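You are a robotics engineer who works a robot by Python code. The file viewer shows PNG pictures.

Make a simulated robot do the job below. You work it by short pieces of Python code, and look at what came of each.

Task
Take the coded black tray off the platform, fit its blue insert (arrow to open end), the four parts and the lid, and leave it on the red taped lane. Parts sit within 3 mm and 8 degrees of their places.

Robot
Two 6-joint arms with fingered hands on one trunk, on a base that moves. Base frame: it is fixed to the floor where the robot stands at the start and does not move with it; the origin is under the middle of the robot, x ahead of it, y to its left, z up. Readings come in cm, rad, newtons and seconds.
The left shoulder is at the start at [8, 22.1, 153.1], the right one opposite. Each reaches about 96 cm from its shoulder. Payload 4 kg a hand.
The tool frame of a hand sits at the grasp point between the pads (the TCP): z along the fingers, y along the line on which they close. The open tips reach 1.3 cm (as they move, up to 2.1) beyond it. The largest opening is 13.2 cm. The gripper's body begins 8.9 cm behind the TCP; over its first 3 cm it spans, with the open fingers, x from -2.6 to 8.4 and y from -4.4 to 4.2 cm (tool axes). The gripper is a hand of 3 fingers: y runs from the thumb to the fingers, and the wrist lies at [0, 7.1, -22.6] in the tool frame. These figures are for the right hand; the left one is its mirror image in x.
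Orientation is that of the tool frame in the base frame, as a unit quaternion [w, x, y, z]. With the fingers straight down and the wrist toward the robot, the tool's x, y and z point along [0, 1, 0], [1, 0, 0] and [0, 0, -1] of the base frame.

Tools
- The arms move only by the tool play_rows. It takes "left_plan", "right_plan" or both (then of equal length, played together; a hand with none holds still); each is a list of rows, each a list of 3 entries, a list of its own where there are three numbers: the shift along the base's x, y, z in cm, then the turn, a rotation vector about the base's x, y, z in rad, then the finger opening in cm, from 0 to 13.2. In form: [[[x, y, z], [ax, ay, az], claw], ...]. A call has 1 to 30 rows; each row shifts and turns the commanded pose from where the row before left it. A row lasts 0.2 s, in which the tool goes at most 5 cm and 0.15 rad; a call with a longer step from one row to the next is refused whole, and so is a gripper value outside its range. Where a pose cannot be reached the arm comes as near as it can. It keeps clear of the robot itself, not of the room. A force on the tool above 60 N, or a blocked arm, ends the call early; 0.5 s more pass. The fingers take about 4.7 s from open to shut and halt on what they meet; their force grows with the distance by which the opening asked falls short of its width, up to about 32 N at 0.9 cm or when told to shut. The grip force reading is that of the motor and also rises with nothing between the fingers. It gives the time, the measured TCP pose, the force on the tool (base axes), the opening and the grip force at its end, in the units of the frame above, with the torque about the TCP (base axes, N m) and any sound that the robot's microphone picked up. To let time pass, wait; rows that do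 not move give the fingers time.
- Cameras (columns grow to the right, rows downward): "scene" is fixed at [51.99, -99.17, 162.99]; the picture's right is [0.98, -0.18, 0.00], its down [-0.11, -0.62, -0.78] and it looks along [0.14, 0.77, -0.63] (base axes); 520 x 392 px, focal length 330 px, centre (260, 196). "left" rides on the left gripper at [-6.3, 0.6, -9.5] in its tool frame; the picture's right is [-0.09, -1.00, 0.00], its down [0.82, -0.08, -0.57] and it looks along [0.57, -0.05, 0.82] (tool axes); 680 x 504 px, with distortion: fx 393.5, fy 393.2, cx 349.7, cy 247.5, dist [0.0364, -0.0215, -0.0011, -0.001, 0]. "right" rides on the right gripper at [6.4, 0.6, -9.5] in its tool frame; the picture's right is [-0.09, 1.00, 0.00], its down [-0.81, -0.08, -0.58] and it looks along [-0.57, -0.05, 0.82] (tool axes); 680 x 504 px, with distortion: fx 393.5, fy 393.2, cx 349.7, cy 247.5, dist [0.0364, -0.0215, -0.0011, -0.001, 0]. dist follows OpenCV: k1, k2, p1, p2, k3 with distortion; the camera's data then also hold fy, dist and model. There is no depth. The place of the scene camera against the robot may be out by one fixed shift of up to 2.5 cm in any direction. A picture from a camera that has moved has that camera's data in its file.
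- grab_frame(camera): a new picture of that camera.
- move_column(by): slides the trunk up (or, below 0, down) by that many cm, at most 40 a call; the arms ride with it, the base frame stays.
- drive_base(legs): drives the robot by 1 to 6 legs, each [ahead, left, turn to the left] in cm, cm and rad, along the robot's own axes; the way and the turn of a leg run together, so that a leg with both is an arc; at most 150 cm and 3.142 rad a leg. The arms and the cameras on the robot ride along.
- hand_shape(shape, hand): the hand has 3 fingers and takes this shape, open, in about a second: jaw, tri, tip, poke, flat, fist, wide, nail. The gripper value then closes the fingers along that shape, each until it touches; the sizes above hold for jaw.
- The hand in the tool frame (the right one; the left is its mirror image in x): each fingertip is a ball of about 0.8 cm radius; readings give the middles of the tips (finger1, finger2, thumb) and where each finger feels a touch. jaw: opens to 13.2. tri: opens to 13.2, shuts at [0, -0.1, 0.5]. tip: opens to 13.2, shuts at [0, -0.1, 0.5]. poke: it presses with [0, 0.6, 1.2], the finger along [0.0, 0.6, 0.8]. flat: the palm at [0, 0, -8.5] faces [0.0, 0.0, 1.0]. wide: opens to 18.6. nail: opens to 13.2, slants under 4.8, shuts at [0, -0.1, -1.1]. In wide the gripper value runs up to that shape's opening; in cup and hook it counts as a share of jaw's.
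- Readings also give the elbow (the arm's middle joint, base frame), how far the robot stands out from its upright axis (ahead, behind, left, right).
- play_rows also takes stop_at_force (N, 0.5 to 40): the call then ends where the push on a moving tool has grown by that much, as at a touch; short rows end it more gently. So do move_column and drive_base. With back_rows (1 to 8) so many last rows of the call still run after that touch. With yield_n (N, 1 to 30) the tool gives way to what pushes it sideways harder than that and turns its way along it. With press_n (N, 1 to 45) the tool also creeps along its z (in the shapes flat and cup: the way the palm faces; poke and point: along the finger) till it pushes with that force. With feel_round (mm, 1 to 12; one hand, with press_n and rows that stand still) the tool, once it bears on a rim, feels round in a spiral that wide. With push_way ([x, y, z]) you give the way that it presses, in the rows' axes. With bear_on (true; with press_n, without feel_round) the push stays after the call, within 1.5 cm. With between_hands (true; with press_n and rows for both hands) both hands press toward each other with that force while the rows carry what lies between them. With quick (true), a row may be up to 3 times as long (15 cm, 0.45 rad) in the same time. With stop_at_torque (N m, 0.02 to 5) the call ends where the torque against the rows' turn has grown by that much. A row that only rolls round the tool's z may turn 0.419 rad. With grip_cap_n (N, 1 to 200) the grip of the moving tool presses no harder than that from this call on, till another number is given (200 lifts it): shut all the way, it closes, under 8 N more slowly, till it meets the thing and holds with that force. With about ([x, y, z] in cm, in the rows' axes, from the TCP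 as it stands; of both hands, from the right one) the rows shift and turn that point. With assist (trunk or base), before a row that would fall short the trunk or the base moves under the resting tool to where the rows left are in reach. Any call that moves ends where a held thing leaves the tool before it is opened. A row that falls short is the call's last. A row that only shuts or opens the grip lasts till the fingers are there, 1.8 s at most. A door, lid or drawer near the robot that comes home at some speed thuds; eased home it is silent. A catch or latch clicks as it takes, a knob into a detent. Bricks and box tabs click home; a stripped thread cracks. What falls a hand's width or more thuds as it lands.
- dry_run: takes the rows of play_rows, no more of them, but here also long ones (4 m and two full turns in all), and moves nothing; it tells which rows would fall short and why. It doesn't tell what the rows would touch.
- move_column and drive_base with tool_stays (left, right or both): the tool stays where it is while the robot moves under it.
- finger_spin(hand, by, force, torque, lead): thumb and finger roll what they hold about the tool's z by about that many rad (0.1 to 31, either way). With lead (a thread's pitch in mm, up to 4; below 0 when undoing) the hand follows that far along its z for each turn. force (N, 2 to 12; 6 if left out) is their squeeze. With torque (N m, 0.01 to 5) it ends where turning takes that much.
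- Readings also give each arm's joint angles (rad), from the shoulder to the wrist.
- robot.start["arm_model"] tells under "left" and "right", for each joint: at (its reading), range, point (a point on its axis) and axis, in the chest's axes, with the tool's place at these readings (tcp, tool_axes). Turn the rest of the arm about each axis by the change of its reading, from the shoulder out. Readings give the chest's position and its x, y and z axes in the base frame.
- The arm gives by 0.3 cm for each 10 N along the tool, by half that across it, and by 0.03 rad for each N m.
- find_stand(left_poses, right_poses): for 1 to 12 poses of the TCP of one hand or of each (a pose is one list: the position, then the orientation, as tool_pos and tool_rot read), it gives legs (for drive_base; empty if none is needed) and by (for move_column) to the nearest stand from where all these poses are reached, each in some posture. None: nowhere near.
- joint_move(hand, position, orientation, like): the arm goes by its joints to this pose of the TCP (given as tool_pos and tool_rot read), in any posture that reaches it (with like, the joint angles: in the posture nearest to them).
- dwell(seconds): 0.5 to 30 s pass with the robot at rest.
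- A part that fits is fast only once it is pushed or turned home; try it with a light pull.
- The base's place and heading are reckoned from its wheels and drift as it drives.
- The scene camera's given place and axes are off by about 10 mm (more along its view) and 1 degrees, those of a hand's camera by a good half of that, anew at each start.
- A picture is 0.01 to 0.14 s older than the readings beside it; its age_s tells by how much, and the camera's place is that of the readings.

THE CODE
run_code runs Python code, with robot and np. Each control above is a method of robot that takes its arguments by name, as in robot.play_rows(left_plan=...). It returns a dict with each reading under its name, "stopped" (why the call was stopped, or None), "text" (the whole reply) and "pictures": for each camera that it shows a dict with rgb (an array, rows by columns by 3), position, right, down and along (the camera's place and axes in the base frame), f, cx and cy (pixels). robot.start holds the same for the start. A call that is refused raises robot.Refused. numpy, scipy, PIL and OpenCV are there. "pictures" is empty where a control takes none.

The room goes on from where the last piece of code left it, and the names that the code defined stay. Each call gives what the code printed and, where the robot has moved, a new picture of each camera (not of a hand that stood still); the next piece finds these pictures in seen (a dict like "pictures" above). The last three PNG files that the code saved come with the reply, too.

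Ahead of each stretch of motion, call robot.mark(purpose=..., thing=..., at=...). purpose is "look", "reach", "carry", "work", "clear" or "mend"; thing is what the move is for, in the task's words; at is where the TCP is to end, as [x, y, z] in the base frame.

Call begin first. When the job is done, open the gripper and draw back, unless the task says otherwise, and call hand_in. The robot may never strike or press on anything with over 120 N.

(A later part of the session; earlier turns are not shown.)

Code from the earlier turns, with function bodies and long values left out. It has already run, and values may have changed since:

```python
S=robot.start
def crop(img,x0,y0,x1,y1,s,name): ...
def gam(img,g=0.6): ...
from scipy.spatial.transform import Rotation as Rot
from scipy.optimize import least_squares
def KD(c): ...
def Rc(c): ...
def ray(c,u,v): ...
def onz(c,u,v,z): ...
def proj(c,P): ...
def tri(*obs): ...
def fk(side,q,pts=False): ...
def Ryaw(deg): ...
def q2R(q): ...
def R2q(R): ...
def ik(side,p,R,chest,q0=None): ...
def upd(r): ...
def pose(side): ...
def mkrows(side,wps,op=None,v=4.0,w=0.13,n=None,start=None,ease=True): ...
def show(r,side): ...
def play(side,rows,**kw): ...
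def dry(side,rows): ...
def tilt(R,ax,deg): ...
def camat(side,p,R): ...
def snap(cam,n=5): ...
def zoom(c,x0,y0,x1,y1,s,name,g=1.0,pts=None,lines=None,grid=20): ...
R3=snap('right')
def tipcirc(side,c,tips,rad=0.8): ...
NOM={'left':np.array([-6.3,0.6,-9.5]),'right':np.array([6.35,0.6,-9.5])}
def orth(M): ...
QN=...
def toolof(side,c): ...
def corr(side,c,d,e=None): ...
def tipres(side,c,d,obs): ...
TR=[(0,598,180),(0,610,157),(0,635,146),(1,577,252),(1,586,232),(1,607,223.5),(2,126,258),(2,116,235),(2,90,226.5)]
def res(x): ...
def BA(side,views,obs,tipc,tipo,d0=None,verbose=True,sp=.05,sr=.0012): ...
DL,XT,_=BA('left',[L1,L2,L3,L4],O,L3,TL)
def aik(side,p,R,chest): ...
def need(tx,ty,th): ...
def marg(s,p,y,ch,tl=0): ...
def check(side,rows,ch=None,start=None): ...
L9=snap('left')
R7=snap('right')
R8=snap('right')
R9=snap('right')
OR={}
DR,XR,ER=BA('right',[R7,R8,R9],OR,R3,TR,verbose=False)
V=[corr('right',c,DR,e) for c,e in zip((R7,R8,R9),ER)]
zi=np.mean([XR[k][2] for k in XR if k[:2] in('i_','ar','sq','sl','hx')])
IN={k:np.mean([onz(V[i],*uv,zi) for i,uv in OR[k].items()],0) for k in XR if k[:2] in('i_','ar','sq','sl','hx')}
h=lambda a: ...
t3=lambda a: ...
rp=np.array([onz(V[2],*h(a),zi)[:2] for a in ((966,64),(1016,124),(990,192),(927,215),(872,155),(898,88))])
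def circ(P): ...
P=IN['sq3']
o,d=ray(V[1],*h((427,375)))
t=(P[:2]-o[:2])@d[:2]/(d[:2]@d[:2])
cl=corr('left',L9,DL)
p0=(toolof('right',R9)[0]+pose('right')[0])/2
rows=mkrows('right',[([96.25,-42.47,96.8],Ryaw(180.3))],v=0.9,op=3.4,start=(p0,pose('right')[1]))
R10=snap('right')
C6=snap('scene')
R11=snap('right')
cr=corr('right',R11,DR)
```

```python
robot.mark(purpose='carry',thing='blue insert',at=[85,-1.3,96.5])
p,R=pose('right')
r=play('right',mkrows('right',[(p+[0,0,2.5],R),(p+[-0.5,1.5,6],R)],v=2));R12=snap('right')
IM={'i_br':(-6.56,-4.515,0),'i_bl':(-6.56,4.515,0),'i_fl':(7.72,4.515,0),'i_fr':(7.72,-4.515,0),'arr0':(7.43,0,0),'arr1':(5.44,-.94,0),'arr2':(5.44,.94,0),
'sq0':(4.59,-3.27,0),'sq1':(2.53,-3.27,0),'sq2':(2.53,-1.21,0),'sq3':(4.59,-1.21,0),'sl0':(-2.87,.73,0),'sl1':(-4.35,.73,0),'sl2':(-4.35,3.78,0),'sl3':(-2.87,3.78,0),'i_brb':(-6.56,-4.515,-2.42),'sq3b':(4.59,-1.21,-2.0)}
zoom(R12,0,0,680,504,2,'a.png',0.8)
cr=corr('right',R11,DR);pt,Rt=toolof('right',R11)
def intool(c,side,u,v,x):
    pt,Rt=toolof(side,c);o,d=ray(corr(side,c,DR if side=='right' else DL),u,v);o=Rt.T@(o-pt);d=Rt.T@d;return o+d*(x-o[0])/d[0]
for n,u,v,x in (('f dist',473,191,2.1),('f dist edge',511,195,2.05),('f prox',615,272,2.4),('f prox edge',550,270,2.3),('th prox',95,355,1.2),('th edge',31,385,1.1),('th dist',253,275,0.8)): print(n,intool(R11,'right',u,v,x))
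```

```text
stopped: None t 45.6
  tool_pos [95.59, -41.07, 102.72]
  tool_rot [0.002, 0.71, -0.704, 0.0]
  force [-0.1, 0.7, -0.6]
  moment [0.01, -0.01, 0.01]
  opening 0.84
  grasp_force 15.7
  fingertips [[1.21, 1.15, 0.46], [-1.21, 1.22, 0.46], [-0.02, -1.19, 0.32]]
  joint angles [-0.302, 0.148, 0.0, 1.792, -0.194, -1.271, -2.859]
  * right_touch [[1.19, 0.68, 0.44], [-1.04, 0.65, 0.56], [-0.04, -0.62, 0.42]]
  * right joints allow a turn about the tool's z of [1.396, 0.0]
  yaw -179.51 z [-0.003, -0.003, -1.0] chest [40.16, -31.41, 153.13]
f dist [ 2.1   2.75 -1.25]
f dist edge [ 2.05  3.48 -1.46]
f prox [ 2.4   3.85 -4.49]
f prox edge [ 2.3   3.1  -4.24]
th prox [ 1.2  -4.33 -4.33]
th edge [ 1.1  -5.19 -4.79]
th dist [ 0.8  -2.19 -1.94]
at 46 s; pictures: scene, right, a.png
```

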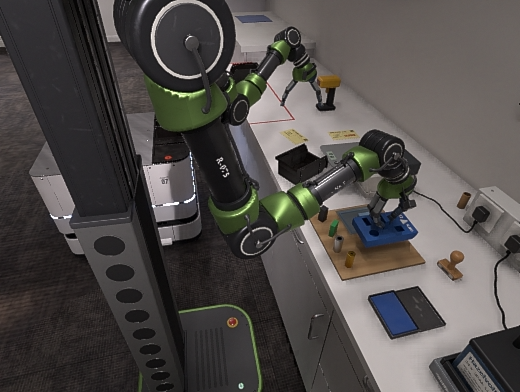

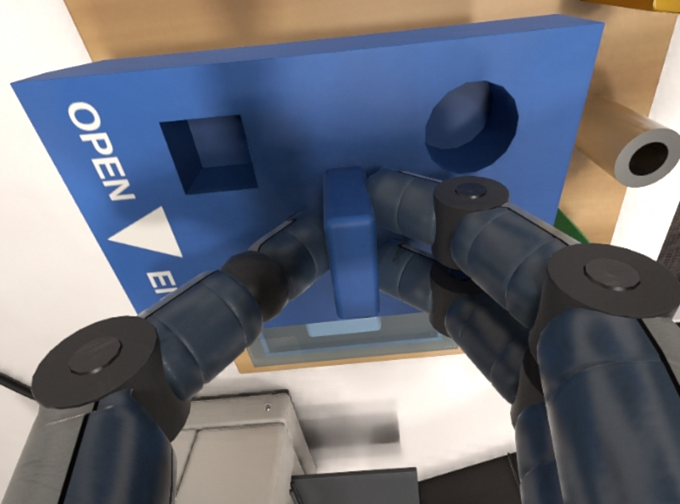

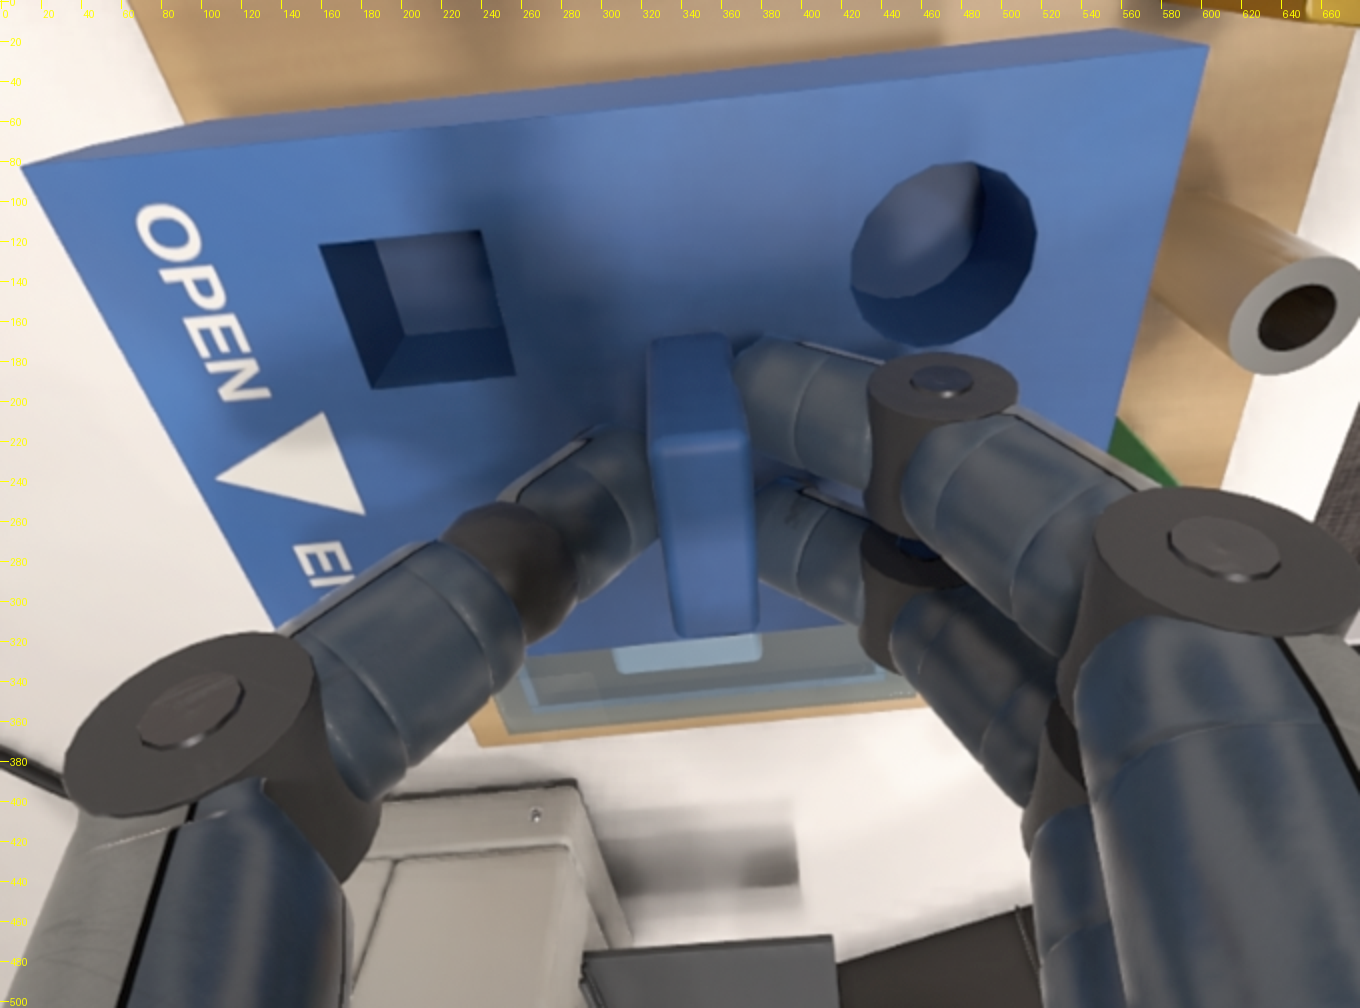

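```python
def toolcam(side):
    d=DR if side=='right' else DL
    c=dict(S['pictures'][side]);c.pop('rgb');M=QN[side]@Rot.from_rotvec(d[3:]).as_matrix()
    c.update(position=NOM[side]+d[:3],right=M[:,0],down=M[:,1],along=M[:,2]);return c
def pnp(c,model,obs,p0,R0,pri=None):
    ks=list(obs);P=np.array([model[k] for k in ks],float);U=np.array([obs[k] for k in ks],float)
    def f(x):
        e=(proj(c,P@(Rot.from_rotvec(x[3:]).as_matrix()@R0).T+x[:3])-U).ravel()
        return e if pri is None else np.r_[e,(x-np.r_[p0,0,0,0])/pri]
    s=least_squares(f,np.r_[p0,0,0,0]);return s.x[:3],Rot.from_rotvec(s.x[3:]).as_matrix()@R0,np.degrees(s.x[3:]),np.sqrt(np.mean(s.fun**2))
RI0=np.array([[0,-1,0],[-1,0,0],[0,0,-1.]]).T
o12={k:h(v) for k,v in dict(i_fr=(20,167),i_br=(1208,45),arr0=(216,480),arr1=(324,412),arr2=(364,515),sq0=(319,245),sq1=(481,230),sq2=(515,376),sq3=(371,389),i_brb=(1116,28),sq3b=(405,335)).items()}
o10={k:h(v) for k,v in dict(i_fr=(54,158),i_br=(1230,49),arr0=(236,461),arr1=(337,400),arr2=(377,502),sq0=(336,237),sq1=(491,225),sq2=(524,369),sq3=(385,380),i_brb=(1139,30),sq3b=(421,327)).items()}
for o in (o10,o12): pI,RI,a,e=pnp(toolcam('right'),IM,o,[0,0,1.85],RI0);print(pI,a,e)
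def Rz(deg): return Rot.from_rotvec([0,0,np.radians(deg)]).as_matrix()
TP=np.array([84.9,-1.13,98.7]);TH=29.6
Rt=Rz(TH)@RI.T;print(Rt)
rows=mkrows('right',[([92.5,-28,106],tilt(Rt,[0,0,1],-16)),([89,-11,106.5],tilt(Rt,[0,0,1],-3))],op=0,v=3.5);check('right',rows)
r=play('right',rows);R13=snap('right');L10=snap('left')
zoom(R13,130,280,600,504,3,'a.png',0.5);zoom(L10,200,200,520,504,4,'b.png',0.5)
```

```text
[ 0.05 -0.05  1.75] [ 0.01 -0.32  0.35] 0.6928937691169147
[ 0.06 -0.13  1.67] [ 3.06 -0.32  0.26] 0.8422719655816628
[[ 0.5  -0.87 -0.04]
 [-0.87 -0.5  -0.03]
 [ 0.01  0.05 -1.  ]]
right 10 [0.13 0.13 0.14 0.14 0.15 0.17 0.18 0.19 0.21 0.21]
stopped: None t 48.2
  tool_pos [89.14, -10.76, 106.38]
  tool_rot [0.021, 0.85, -0.526, -0.014]
  force [0.4, 0.5, -1.1]
  moment [-0.05, -0.01, -0.01]
  opening 0.81
  grasp_force 15.4
  fingertips [[1.21, 1.15, 0.46], [-1.29, 1.12, 0.53], [-0.02, -1.19, 0.32]]
  joint angles [-0.845, 0.468, 0.0, 1.45, -0.232, -1.309, -2.773]
  * right_touch [[1.2, 0.68, 0.41], [-1.12, 0.67, 0.48], [-0.06, -0.65, 0.37]]
  * right joints allow a turn about the tool's z of [1.571, -0.175]
  yaw -153.50 z [-0.046, -0.021, -0.999] chest [40.05, -31.29, 153.07]
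at 48 s; pictures: scene, right, a.png, b.png
```

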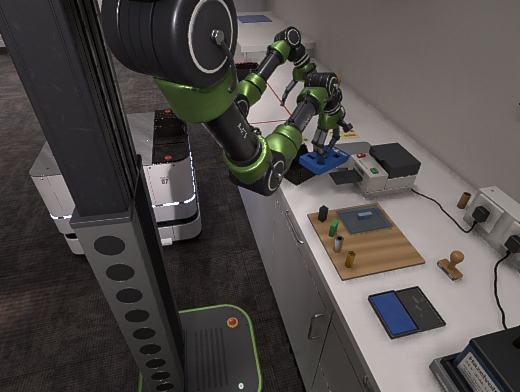

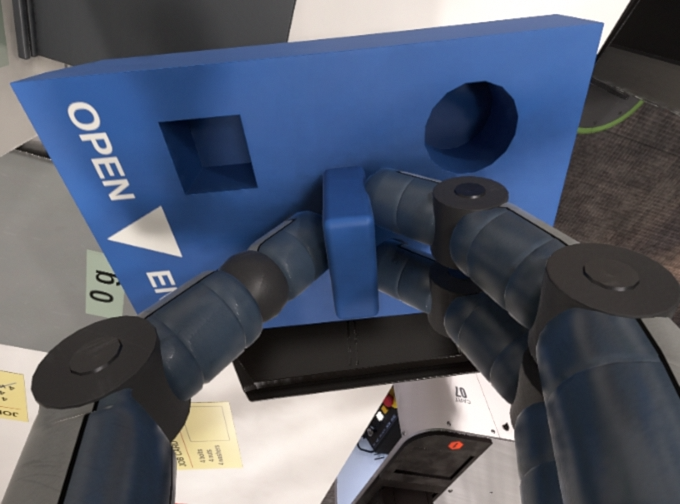

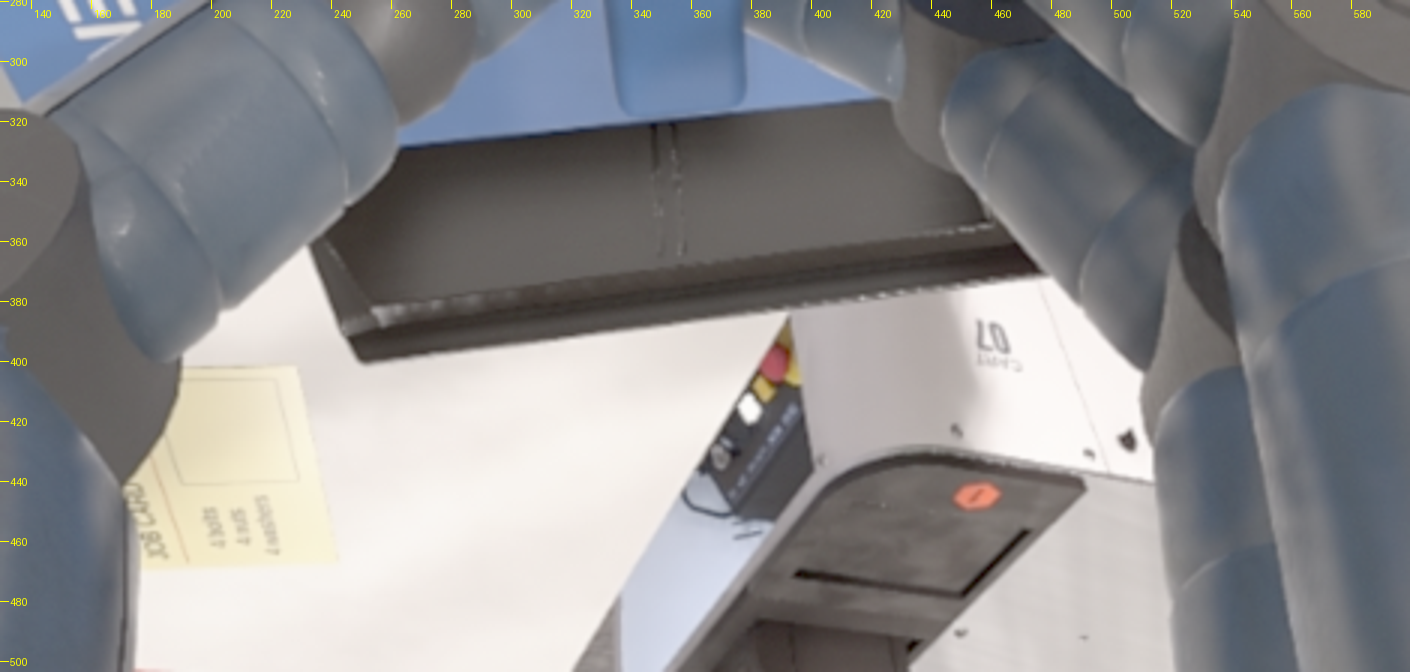

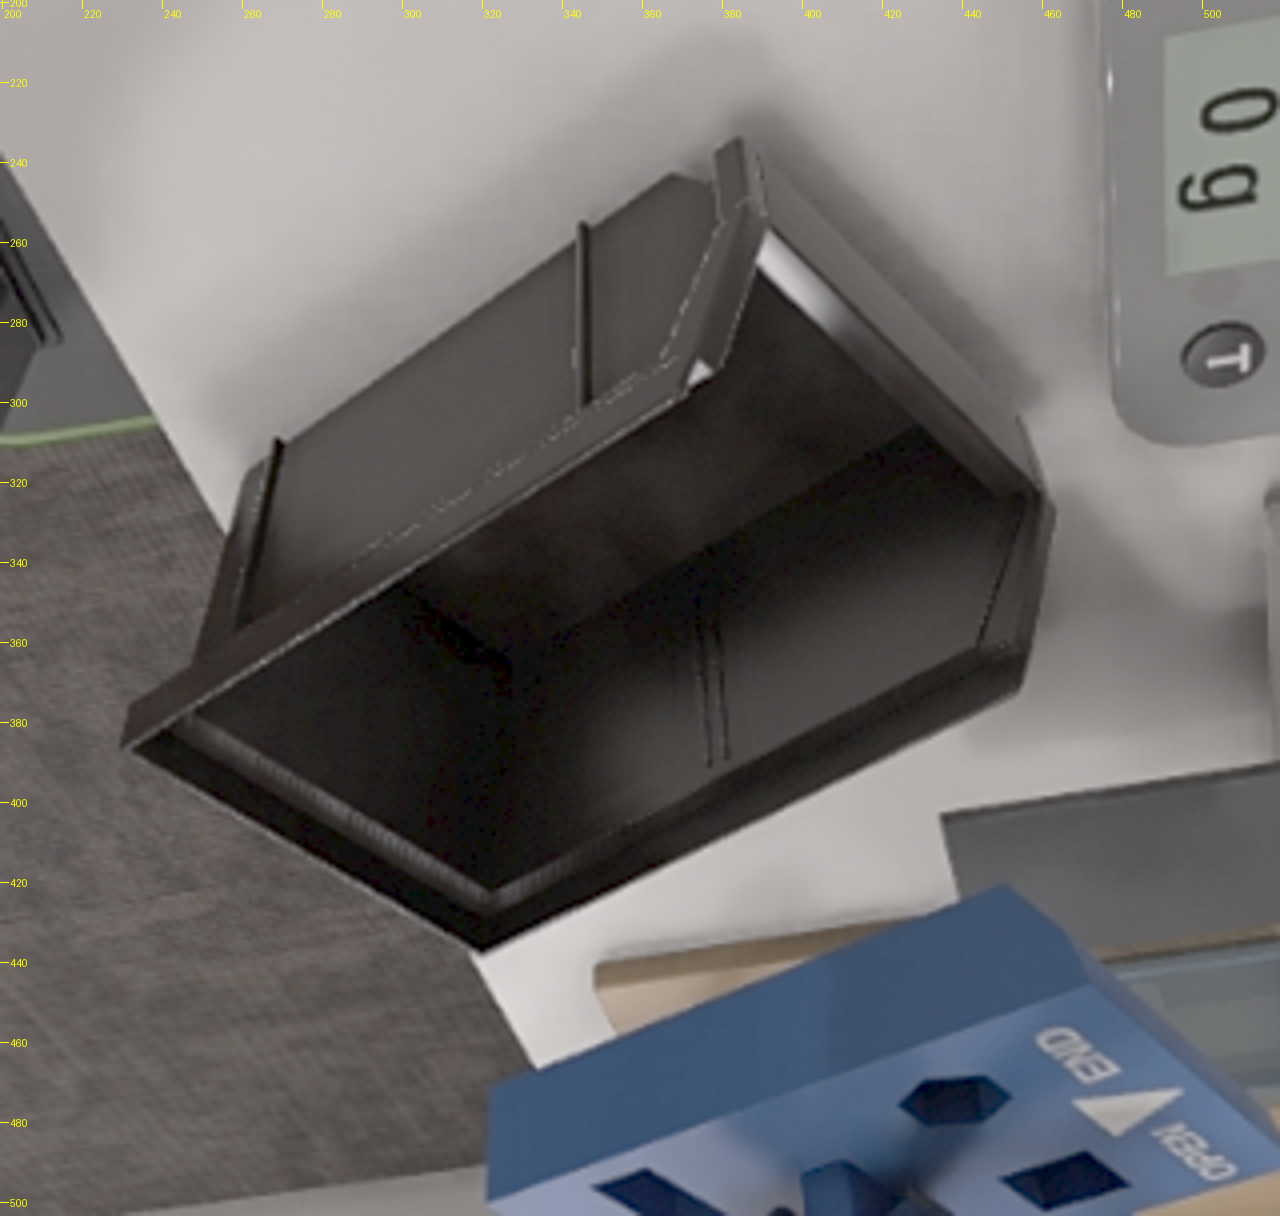

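```python
TM={'inL':(-6.72,4.685,0),'inR':(-6.72,-4.685,0),'outL':(-7.78,5.55,.9),'outR':(-7.78,-5.55,.9),'fL':(7.6,5.5,.9),'fR':(7.6,-5.55,.9),'iLf':(7.5,4.685,0),'iRf':(7.5,-4.685,0),'flR':(-6.72,-4.685,-6.6)}
def zc(x0,y0,s): return lambda a:(x0+a[0]/s-.5,y0+a[1]/s-.5)
f4=zc(200,200,4);cl=corr('left',L10,DL)
ot={k:f4(v) for k,v in dict(outL=(121,747),outR=(484,954),fL=(690,393),fR=(1020,690),inR=(492,890),iRf=(977,646)).items()}
PRI=np.array([5,5,5,.003,.003,1])
pT,RT,a,e=pnp(cl,TM,ot,TP,Rz(TH),PRI);print('tray L',pT,a,e)
for z in (99.1,99.5): print(z,[Rz(TH).T@(onz(cl,*ot[k],z)-TP) for k in ('outL','outR','fL','fR')])
oi={k:f4(v) for k,v in dict(i_bl=(486,1201),i_fl=(1090,980),arr0=(1185,1089),arr1=(1145,1137),arr2=(1072,1103),sq0=(1131,1184),sq3=(1087,1150),sq2=(1002,1179),sq1=(1047,1212),sl3=(647,1168),sl2=(592,1187),i_blb=(490,1085)).items()}
IM['i_blb']=(-6.56,4.515,-2.42)
pt,Rt_=toolof('right',R13);print('insert kin',pt+Rt_@pI,np.degrees(Rot.from_matrix(Rt_@RI).as_rotvec()))
print('insert L',[pnp(cl,IM,oi,pt+Rt_@pI,Rt_@RI,PRI)[i] for i in (0,2,3)])
cr=corr('right',R13,DR);f3=zc(130,280,3)
for z in (98.2,98.6,99): print(z,'R',[Rz(TH).T@(onz(cr,*f3(a),z+dz)-TP) for a,dz in (((362,364),.9),((1040,273),.9),((373,307),0),((992,222),0))])
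print(tri((cr,*f3((362,364))),(cl,*f4((690,393)))))
```

```text
tray L [84.86 -1.4  97.97] [-0.03 -0.01 -0.38] 0.7138784569046742
99.1 [array([-7.68,  5.6 ,  0.4 ]), array([-7.58, -5.44,  0.4 ]), array([7.67, 5.45, 0.4 ]), array([ 7.57, -5.48,  0.4 ])]
99.5 [array([-7.16,  5.89,  0.8 ]), array([-7.07, -4.93,  0.8 ]), array([7.89, 5.75, 0.8 ]), array([ 7.79, -4.96,  0.8 ])]
insert kin [ 89.16 -10.78 104.79] [ 0.44 -0.17 26.23]
insert L [array([ 89.3 , -10.44, 104.73]), array([-0.02, -0.12,  0.38]), np.float64(1.3058459797708604)]
98.2 R [array([7.79, 6.06, 0.4 ]), array([-7.41,  6.04,  0.4 ]), array([ 7.46,  5.3 , -0.5 ]), array([-6.6 ,  5.26, -0.5 ])]
98.6 R [array([7.56, 5.5 , 0.8 ]), array([-7.26,  5.48,  0.8 ]), array([ 7.25,  4.79, -0.1 ]), array([-6.48,  4.75, -0.1 ])]
99 R [array([7.33, 4.94, 1.2 ]), array([-7.11,  4.92,  1.2 ]), array([7.04, 4.28, 0.3 ]), array([-6.36,  4.24,  0.3 ])]
(array([88.82,  7.61, 99.34]), [0.09, 0.09])
at 48 s; pictures: none, as the robot has not moved
```

```python
def best(side,c): 
    p,R=toolof(side,c);p2,R2=c['tool'];return (p+p2)/2,orth(R+R2)
goal=TP+Rz(TH)@[0.15,0,0];goal[2]=102.5
tp=goal-Rt@pI
rows=mkrows('right',[(tp+[0.6,-1.3,1.3],Rt),(tp,Rt)],op=0,v=2.5,start=best('right',R13));check('right',rows)
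r=play('right',rows);R14=snap('right');L11=snap('left');print(tp,toolof('right',R14)[0])
zoom(R14,0,0,680,200,2,'a.png',0.45);zoom(L11,200,200,520,504,4,'b.png',0.5)
```

```text
right 6 [0.23 0.26 0.29 0.31 0.34 0.36]
stopped: None t 49.9
  tool_pos [85.01, -1.13, 104.08]
  tool_rot [0.028, 0.866, -0.499, -0.011]
  force [0.2, 0.0, -1.4]
  moment [-0.02, 0.0, -0.03]
  opening 0.81
  grasp_force 15.1
  fingertips [[1.21, 1.15, 0.46], [-1.29, 1.12, 0.53], [-0.02, -1.19, 0.32]]
  joint angles [-1.004, 0.613, 0.0, 1.143, -0.304, -1.185, -2.641]
  * right_touch [[1.22, 0.59, 0.48], [-1.11, 0.63, 0.52], [-0.05, -0.62, 0.47]]
  * right joints allow a turn about the tool's z of [1.222, -0.175]
  yaw -149.92 z [-0.047, -0.038, -0.998] chest [40.03, -31.15, 153.0]
[ 84.96  -1.02 104.18] [ 84.97  -1.14 104.14]
at 50 s; pictures: scene, right, a.png, b.png
```

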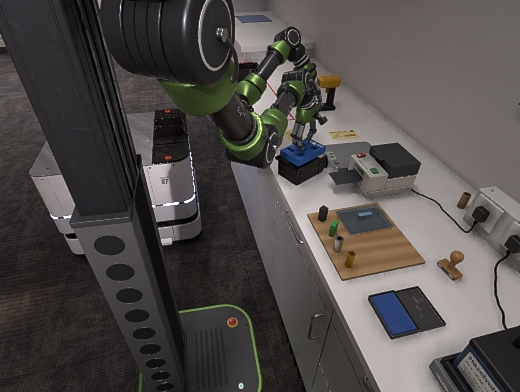

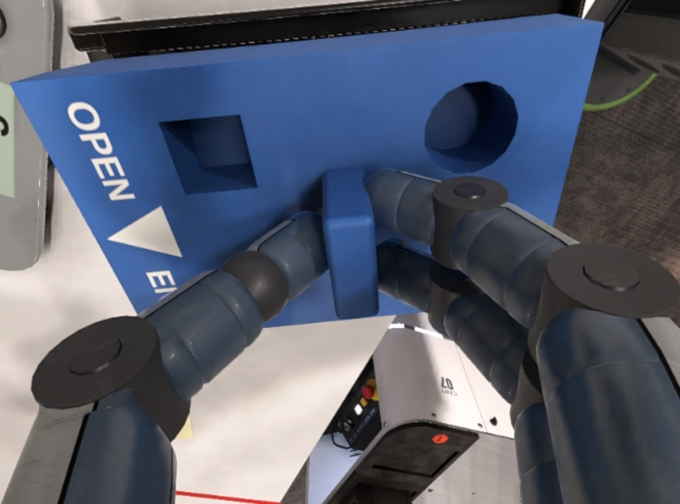

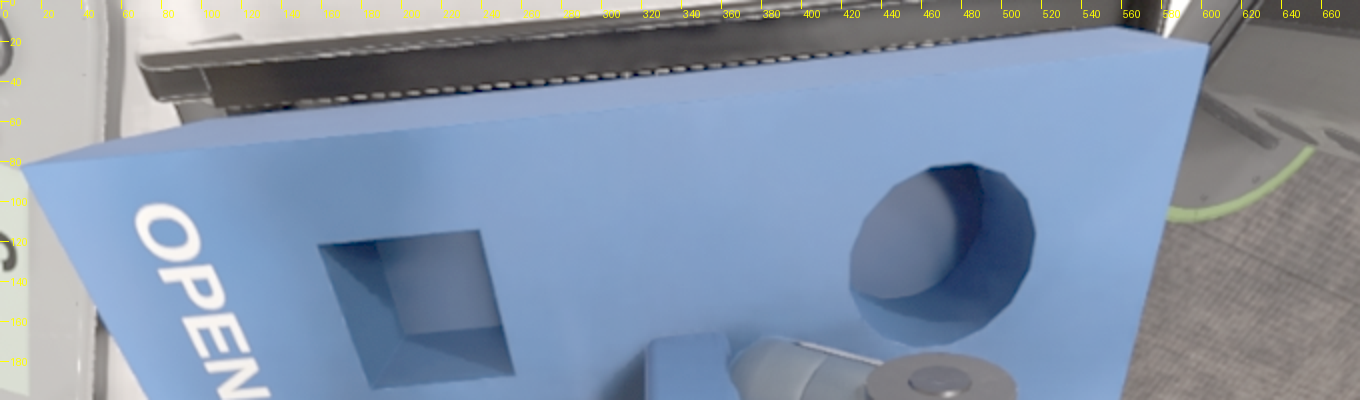

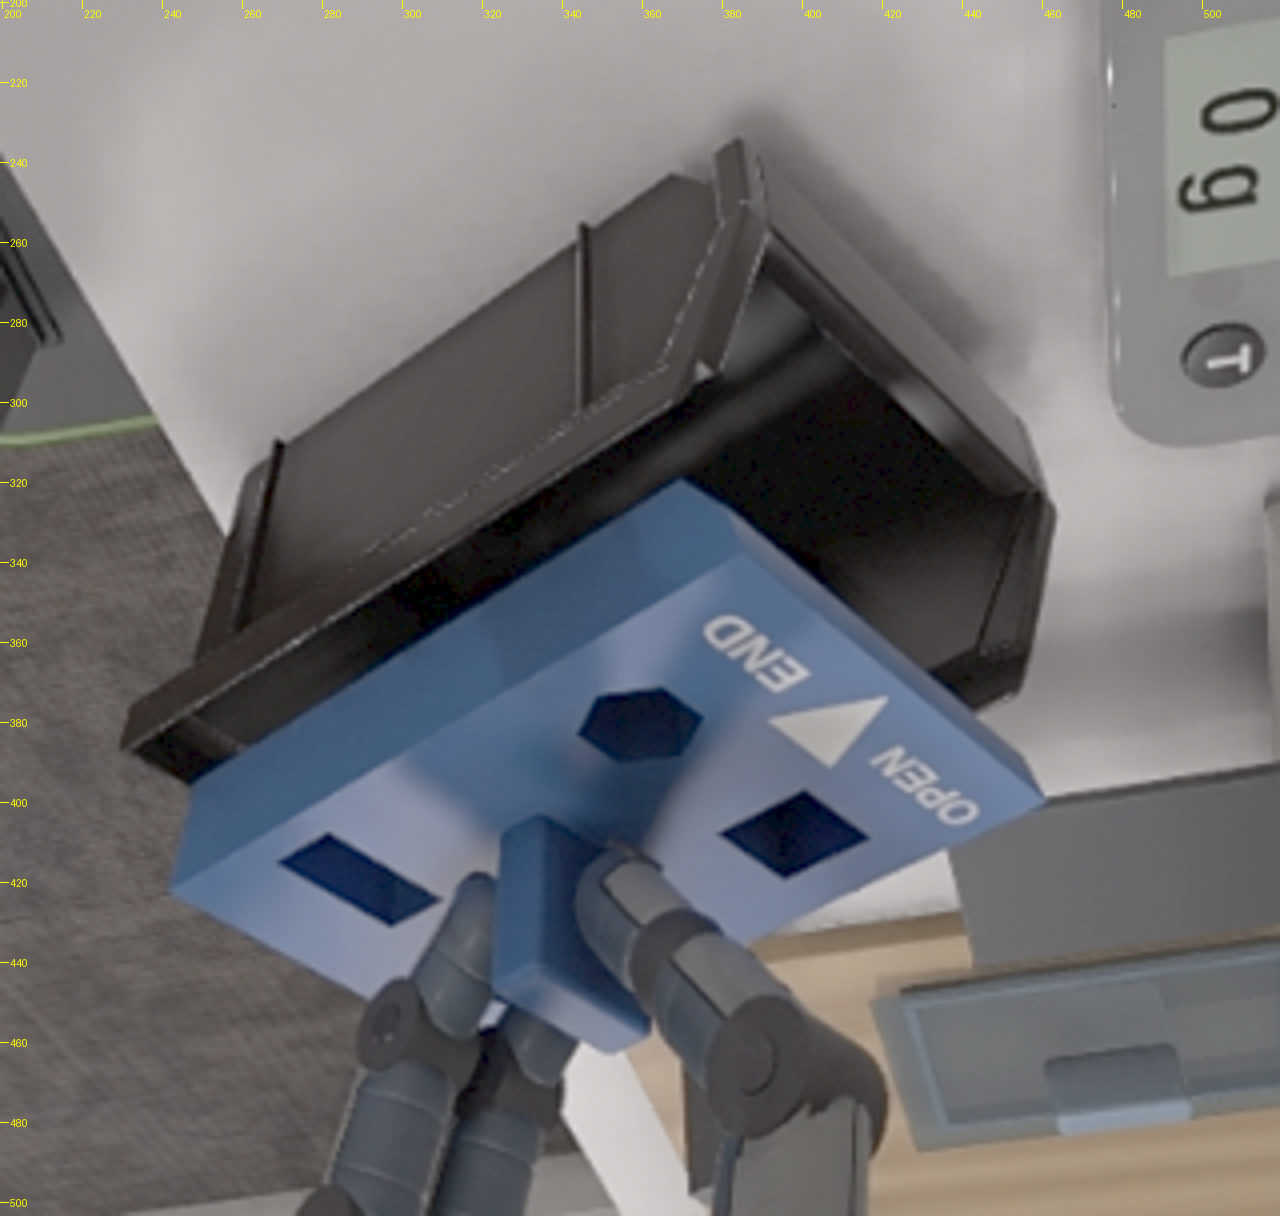

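```python
cr=corr('right',R14,DR);pt,Rt_=toolof('right',R14);pi=pt+Rt_@pI;Ri=Rt_@RI
print('insert',Rz(TH).T@(pi-TP),np.degrees(Rot.from_matrix(Rz(TH).T@Ri).as_rotvec()))
T=lambda P:Rz(TH).T@(P-TP)
print('ledge edge',[T(onz(cr,*h(a),98.5)) for a in ((230,108),(627,74),(1070,31))])
print('rim',[T(onz(cr,*h(a),99.4)) for a in ((143,66),(500,37),(890,2))])
print('ins bottom edge',[T(onz(cr,*h(a),pi[2]-2.42)) for a in ((205,120),(627,79),(1116,28))])
cl=corr('left',L11,DL)
oi={k:f4(v) for k,v in dict(i_bl=(167,890),i_fl=(738,550),i_fr=(1048,800),arr0=(889,695),arr1=(832,768),arr2=(767,720),sq0=(870,836),sq3=(804,789),sq2=(718,834),sq1=(785,880),sl3=(329,832),sl2=(277,862),sl1=(391,927),sl0=(442,899)).items()}
q=pnp(cl,IM,oi,pi,Ri,PRI);print('insert L',T(q[0]),q[2],q[3]);q=pnp(cl,TM,ot,TP,Rz(TH),PRI);print('tray L',T(q[0]),q[2],q[3])
zoom(R14,60,0,400,90,4,'a.png',0.45);zoom(R14,340,0,680,90,4,'b.png',0.45)
```

```text
insert [ 0.09 -0.12  3.77] [-0.06  0.16  0.39]
ledge edge [array([ 7.04, -4.57, -0.2 ]), array([ 0.65, -4.54, -0.2 ]), array([-6.54, -4.51, -0.2 ])]
rim [array([ 7.61, -5.31,  0.7 ]), array([ 2.4 , -5.27,  0.7 ]), array([-3.36, -5.23,  0.7 ])]
ins bottom edge [array([ 6.72, -4.62,  1.35]), array([ 0.6 , -4.65,  1.35]), array([-6.5 , -4.67,  1.35])]
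insert L [ 0.17 -0.    3.58] [-0.01 -0.11  0.36] 0.4660822392549903
tray L [-0.15 -0.18 -0.74] [-0.03 -0.01 -0.37] 0.7155997904760064
at 50 s; pictures: a.png, b.png
```

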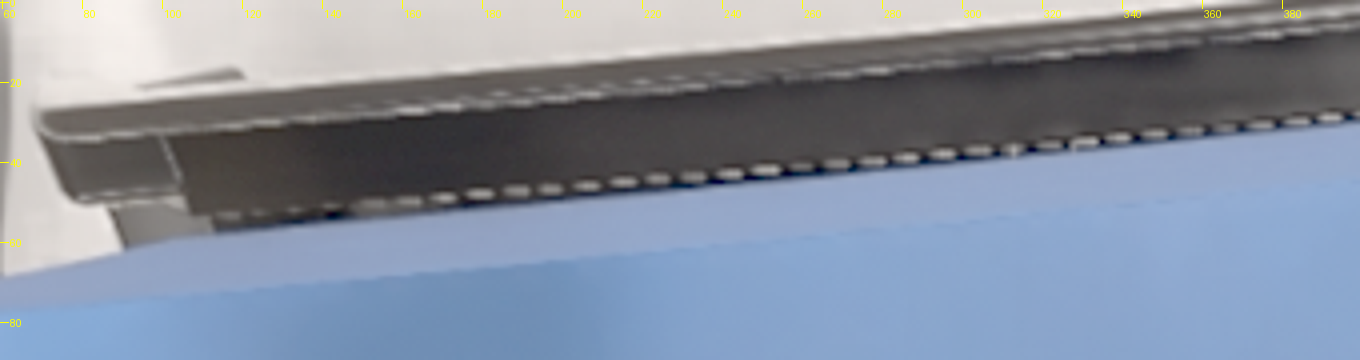

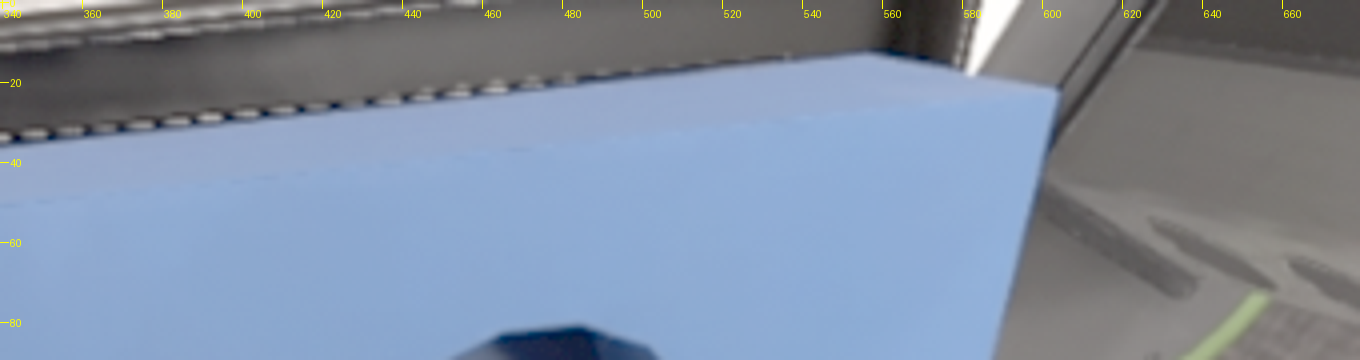

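```python
d=Rz(TH)@[0.08,0.28,0]
r=play('right',[[(d/2+[0,0,-0.4]).tolist(),[0,0,np.radians(-.25)],0],[(d/2+[0,0,-0.6]).tolist(),[0,0,np.radians(-.25)],0]])
R15=snap('right');pt,Rt_=toolof('right',R15);pi=pt+Rt_@pI;Ri=Rt_@RI
print('insert',T(pi),np.degrees(Rot.from_matrix(Rz(TH).T@Ri).as_rotvec()))
zoom(R15,60,0,400,90,4,'a.png',0.45);zoom(R15,340,0,680,90,4,'b.png',0.45)
```

```text
stopped: None t 50.8
  tool_pos [84.83, -0.83, 103.31]
  tool_rot [0.028, 0.864, -0.502, -0.012]
  force [0.2, 0.2, -0.5]
  moment [0.02, -0.01, 0.01]
  opening 0.81
  grasp_force 15.0
  fingertips [[1.21, 1.15, 0.46], [-1.29, 1.12, 0.53], [-0.02, -1.19, 0.32]]
  joint angles [-1.007, 0.618, 0.0, 1.108, -0.314, -1.162, -2.618]
  * right_touch [[1.24, 0.64, 0.47], [-1.13, 0.56, 0.55], [-0.03, -0.59, 0.48]]
  * right joints allow a turn about the tool's z of [1.222, -0.175]
  yaw -150.33 z [-0.049, -0.036, -0.998] chest [40.03, -31.16, 153.0]
insert [0.12 0.3  2.76] [-0.09  0.23 -0.17]
at 51 s; pictures: scene, right, a.png, b.png
```

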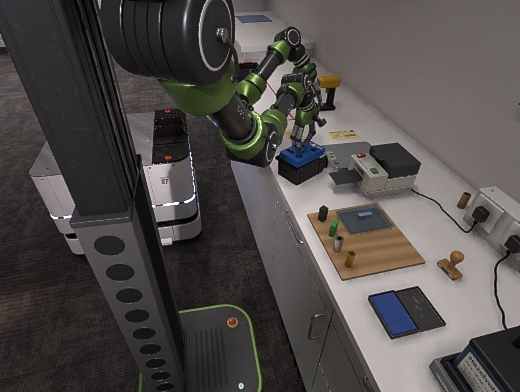

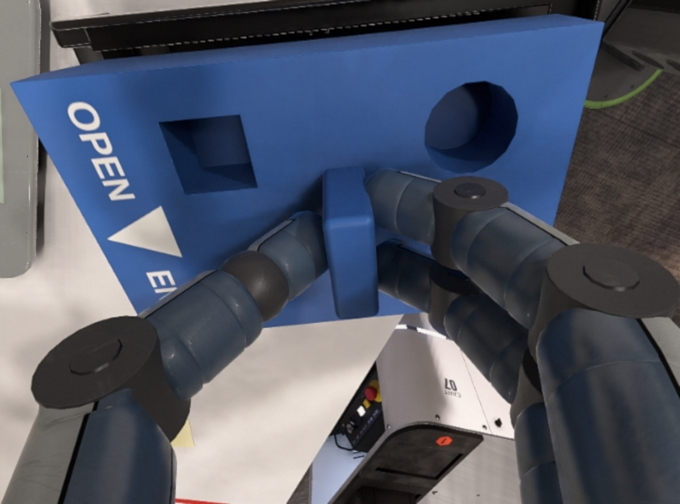

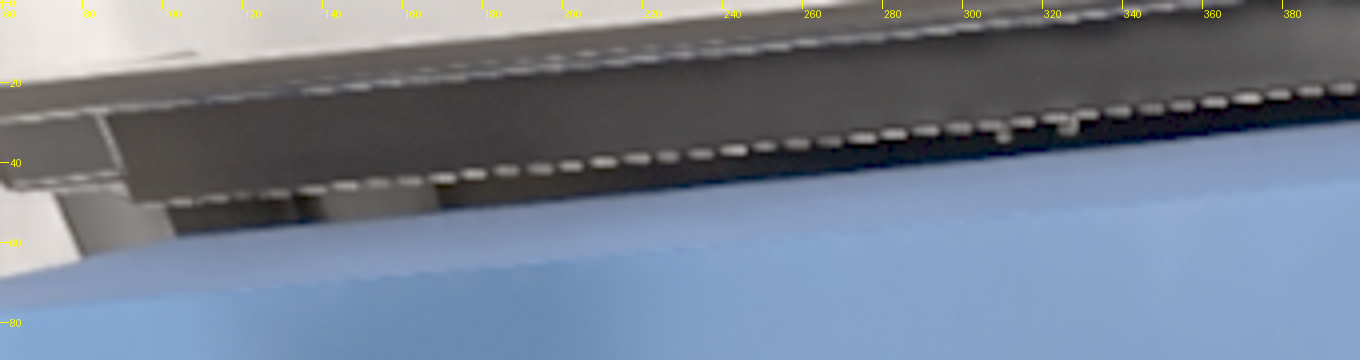

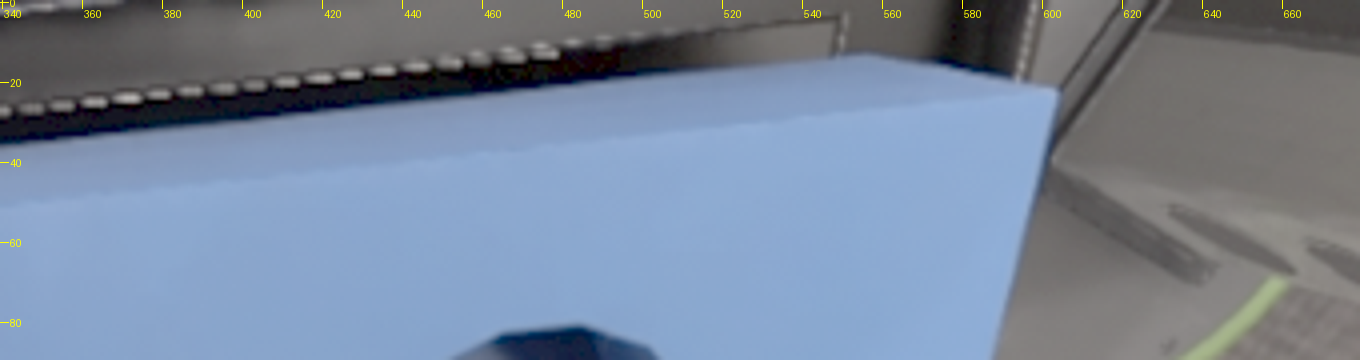

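```python
cr=corr('right',R15,DR);fa=zc(60,0,4);fb=zc(340,0,4)
for z in (98.3,98.5):
    print('ledge',[T(onz(cr,*u,z)) for u in (fa((180,202)),fa((1020,122)),fb((843,17)))])
print('ins',[T(onz(cr,*u,pi[2]-2.42)) for u in (fa((178,238)),fa((1020,152)),fb((872,53)))])
print(T(tri((cr,*fb((843,17))),(corr('left',L10,DL),*ot['inR']))[0]))
```

```text
ledge [array([ 6.88, -4.42, -0.4 ]), array([ 0.52, -4.38, -0.4 ]), array([-6.63, -4.37, -0.4 ])]
ledge [array([ 6.78, -4.44, -0.2 ]), array([ 0.52, -4.4 , -0.2 ]), array([-6.53, -4.39, -0.2 ])]
ins [array([ 6.63, -4.27,  0.34]), array([ 0.53, -4.27,  0.34]), array([-6.52, -4.2 ,  0.34])]
[-6.5  -4.42 -0.31]
at 51 s; pictures: none, as the robot has not moved
```

```python
d=Rz(TH)@[0.18,0,0]
rows=[[(d+[0,0,-0.15]).tolist(),[0,0,0],0]]+[[[0,0,-0.25],[0,0,0],0]]*4+[[[0,0,-0.48],[0,0,0],0]]*11+[[[0,0,-0.2],[0,0,0],0]]*8
r=play('right',rows,stop_at_force=4)
R16=snap('right');L12=snap('left');pt,Rt_=toolof('right',R16);pi=pt+Rt_@pI;Ri=Rt_@RI
print('insert',T(pi),pi,np.degrees(Rot.from_matrix(Rz(TH).T@Ri).as_rotvec()))
zoom(R16,0,0,680,504,2,'a.png',0.6);zoom(L12,200,200,520,504,4,'b.png',0.5)
```

```text
stopped: stopped in row 23 (right hand): the force on the tool changed by as much as was asked; the commanded pose now lies on the row's line, as far along as the tool got t 55.8
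  tool_pos [85.02, -0.69, 95.93]
  tool_rot [0.027, 0.864, -0.502, -0.012]
  force [-0.4, -0.2, 1.6]
  moment [-0.01, -0.02, -0.01]
  opening 0.77
  grasp_force 14.9
  fingertips [[1.16, 1.14, 0.44], [-1.29, 1.12, 0.53], [0.03, -1.34, 0.46]]
  joint angles [-1.004, 0.642, 0.0, 0.855, -0.356, -0.944, -2.534]
  * right_touch [[1.16, 0.57, 0.51], [-1.12, 0.55, 0.54], [0.08, -0.56, 0.41]]
  * right joints allow a turn about the tool's z of [0.698, -0.349]
  * stopped in row 23 (right hand) the force on the tool changed by as much as was asked; the commanded pose now lies on the row's line, as far along as the tool got
  yaw -150.33 z [-0.048, -0.035, -0.998] chest [40.04, -31.14, 152.99]
insert [ 0.29  0.16 -4.38] [85.07 -0.85 94.32] [ 0.01  0.22 -0.11]
at 56 s; pictures: scene, right, a.png, b.png
```

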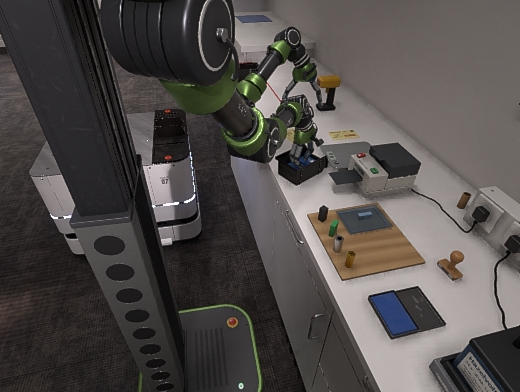

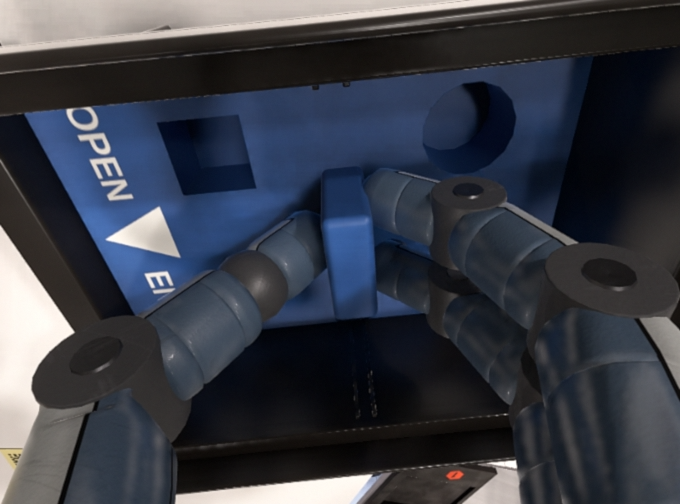

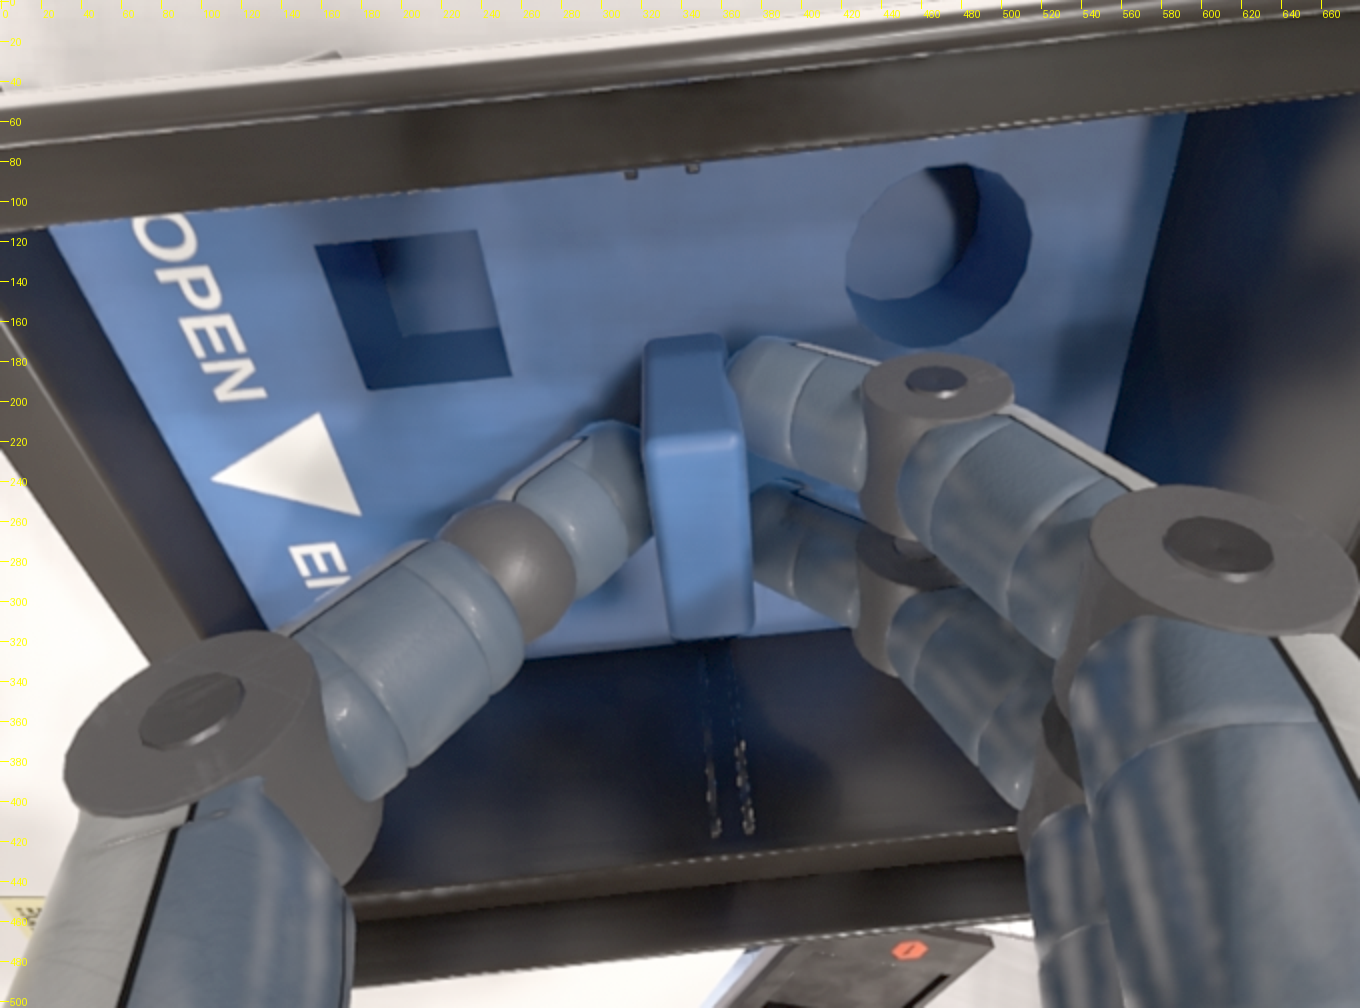

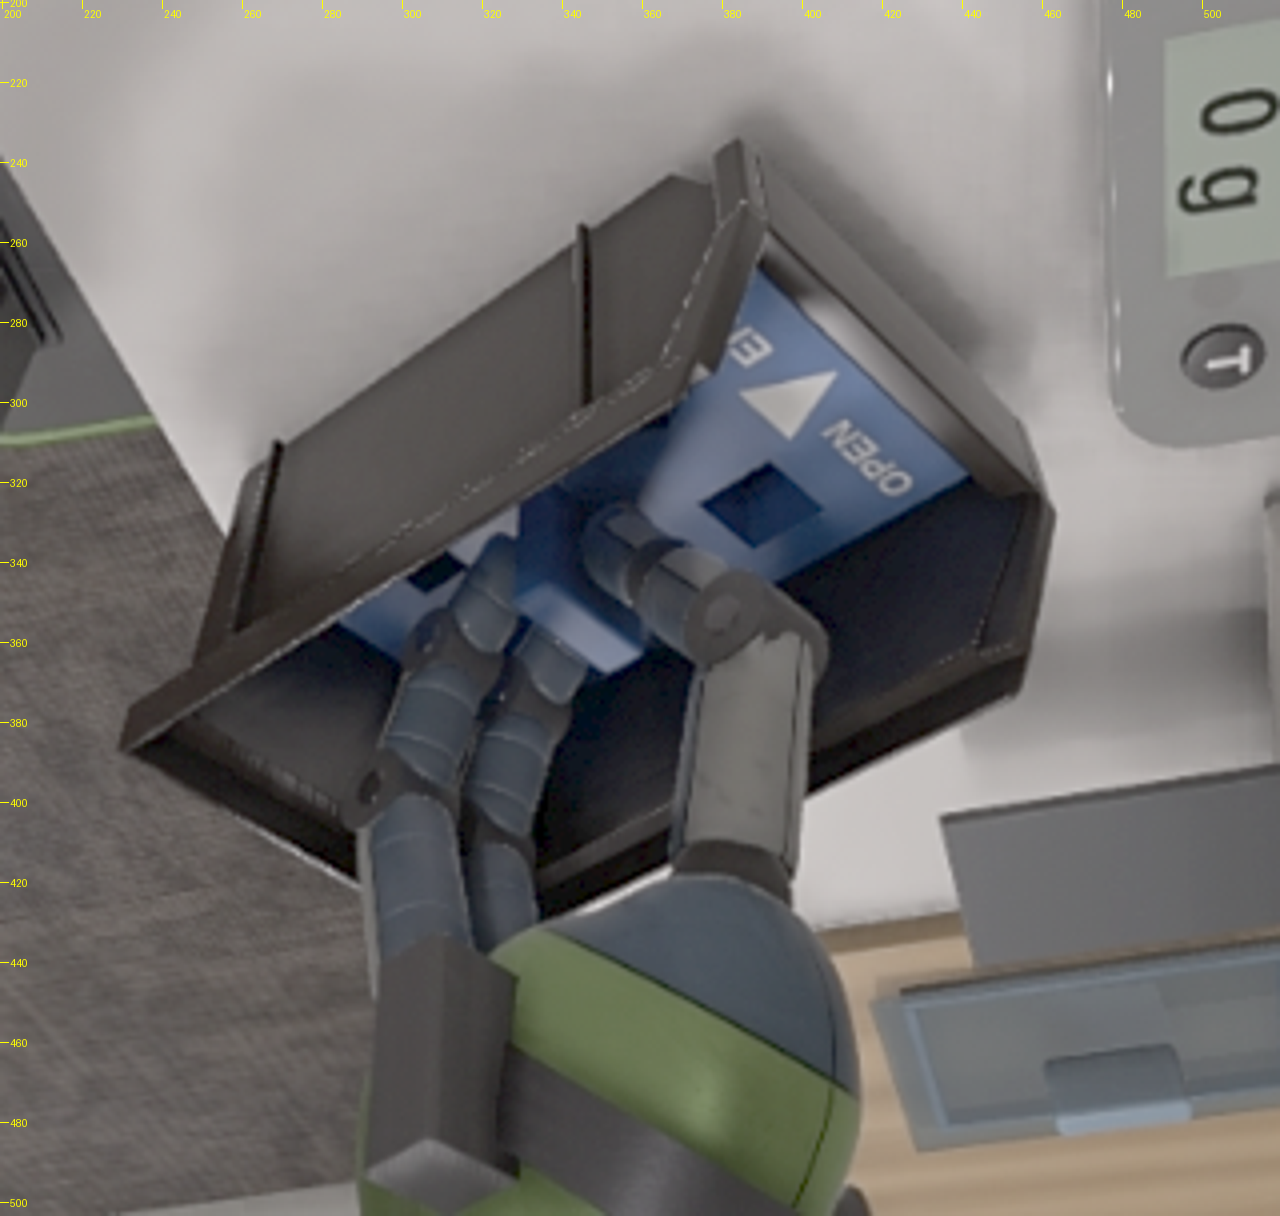

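```python
robot.mark(purpose='clear',thing='blue insert',at=[85.3,-1.5,102.5])
r=play('right',[[[0,0,0],[0,0,0],3.8]])
R17=snap('right')
p,R=pose('right')
r=play('right',mkrows('right',[(p+[0,0,3.5],R),([85.4,-1.6,102.5],Ryaw(207))],v=2.5))
R18=snap('right');L13=snap('left')
zoom(R17,0,0,680,504,2,'a.png',0.6);zoom(R18,140,0,600,330,3,'b.png',0.6);zoom(L13,200,200,520,504,4,'c.png',0.5)
```

```text
stopped: None t 57.9
  tool_pos [85.0, -0.72, 95.92]
  tool_rot [0.027, 0.864, -0.502, -0.012]
  force [-0.4, 0.4, -0.7]
  moment [0.03, 0.04, -0.02]
  opening 3.75
  grasp_force 0.0
  fingertips [[1.27, 2.68, 0.39], [-1.21, 2.62, 0.53], [0.01, -2.78, 0.45]]
  joint angles [-1.004, 0.644, 0.0, 0.853, -0.356, -0.944, -2.534]
  * left_mean force [0.14, -0.11, -0.01]
  * right_mean force [-0.25, 0.19, 0.26]
  * right joints allow a turn about the tool's z of [0.698, -0.349]
  yaw -150.33 z [-0.048, -0.035, -0.998] chest [40.02, -31.17, 153.0]
stopped: None t 59.2
  tool_pos [85.35, -1.63, 102.57]
  tool_rot [-0.001, 0.853, -0.522, 0.0]
  force [0.0, -0.1, -0.5]
  moment [-0.03, 0.02, -0.03]
  opening 3.75
  grasp_force 0.2
  fingertips [[1.27, 2.68, 0.39], [-1.21, 2.62, 0.53], [0.01, -2.78, 0.45]]
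  joint angles [-1.004, 0.564, 0.0, 1.173, -0.368, -1.129, -2.56]
  * right joints allow a turn about the tool's z of [1.396, -0.349]
  yaw -152.93 z [0.001, 0.002, -1.0] chest [40.02, -31.17, 153.0]
at 59 s; pictures: scene, right, a.png, b.png, c.png
```

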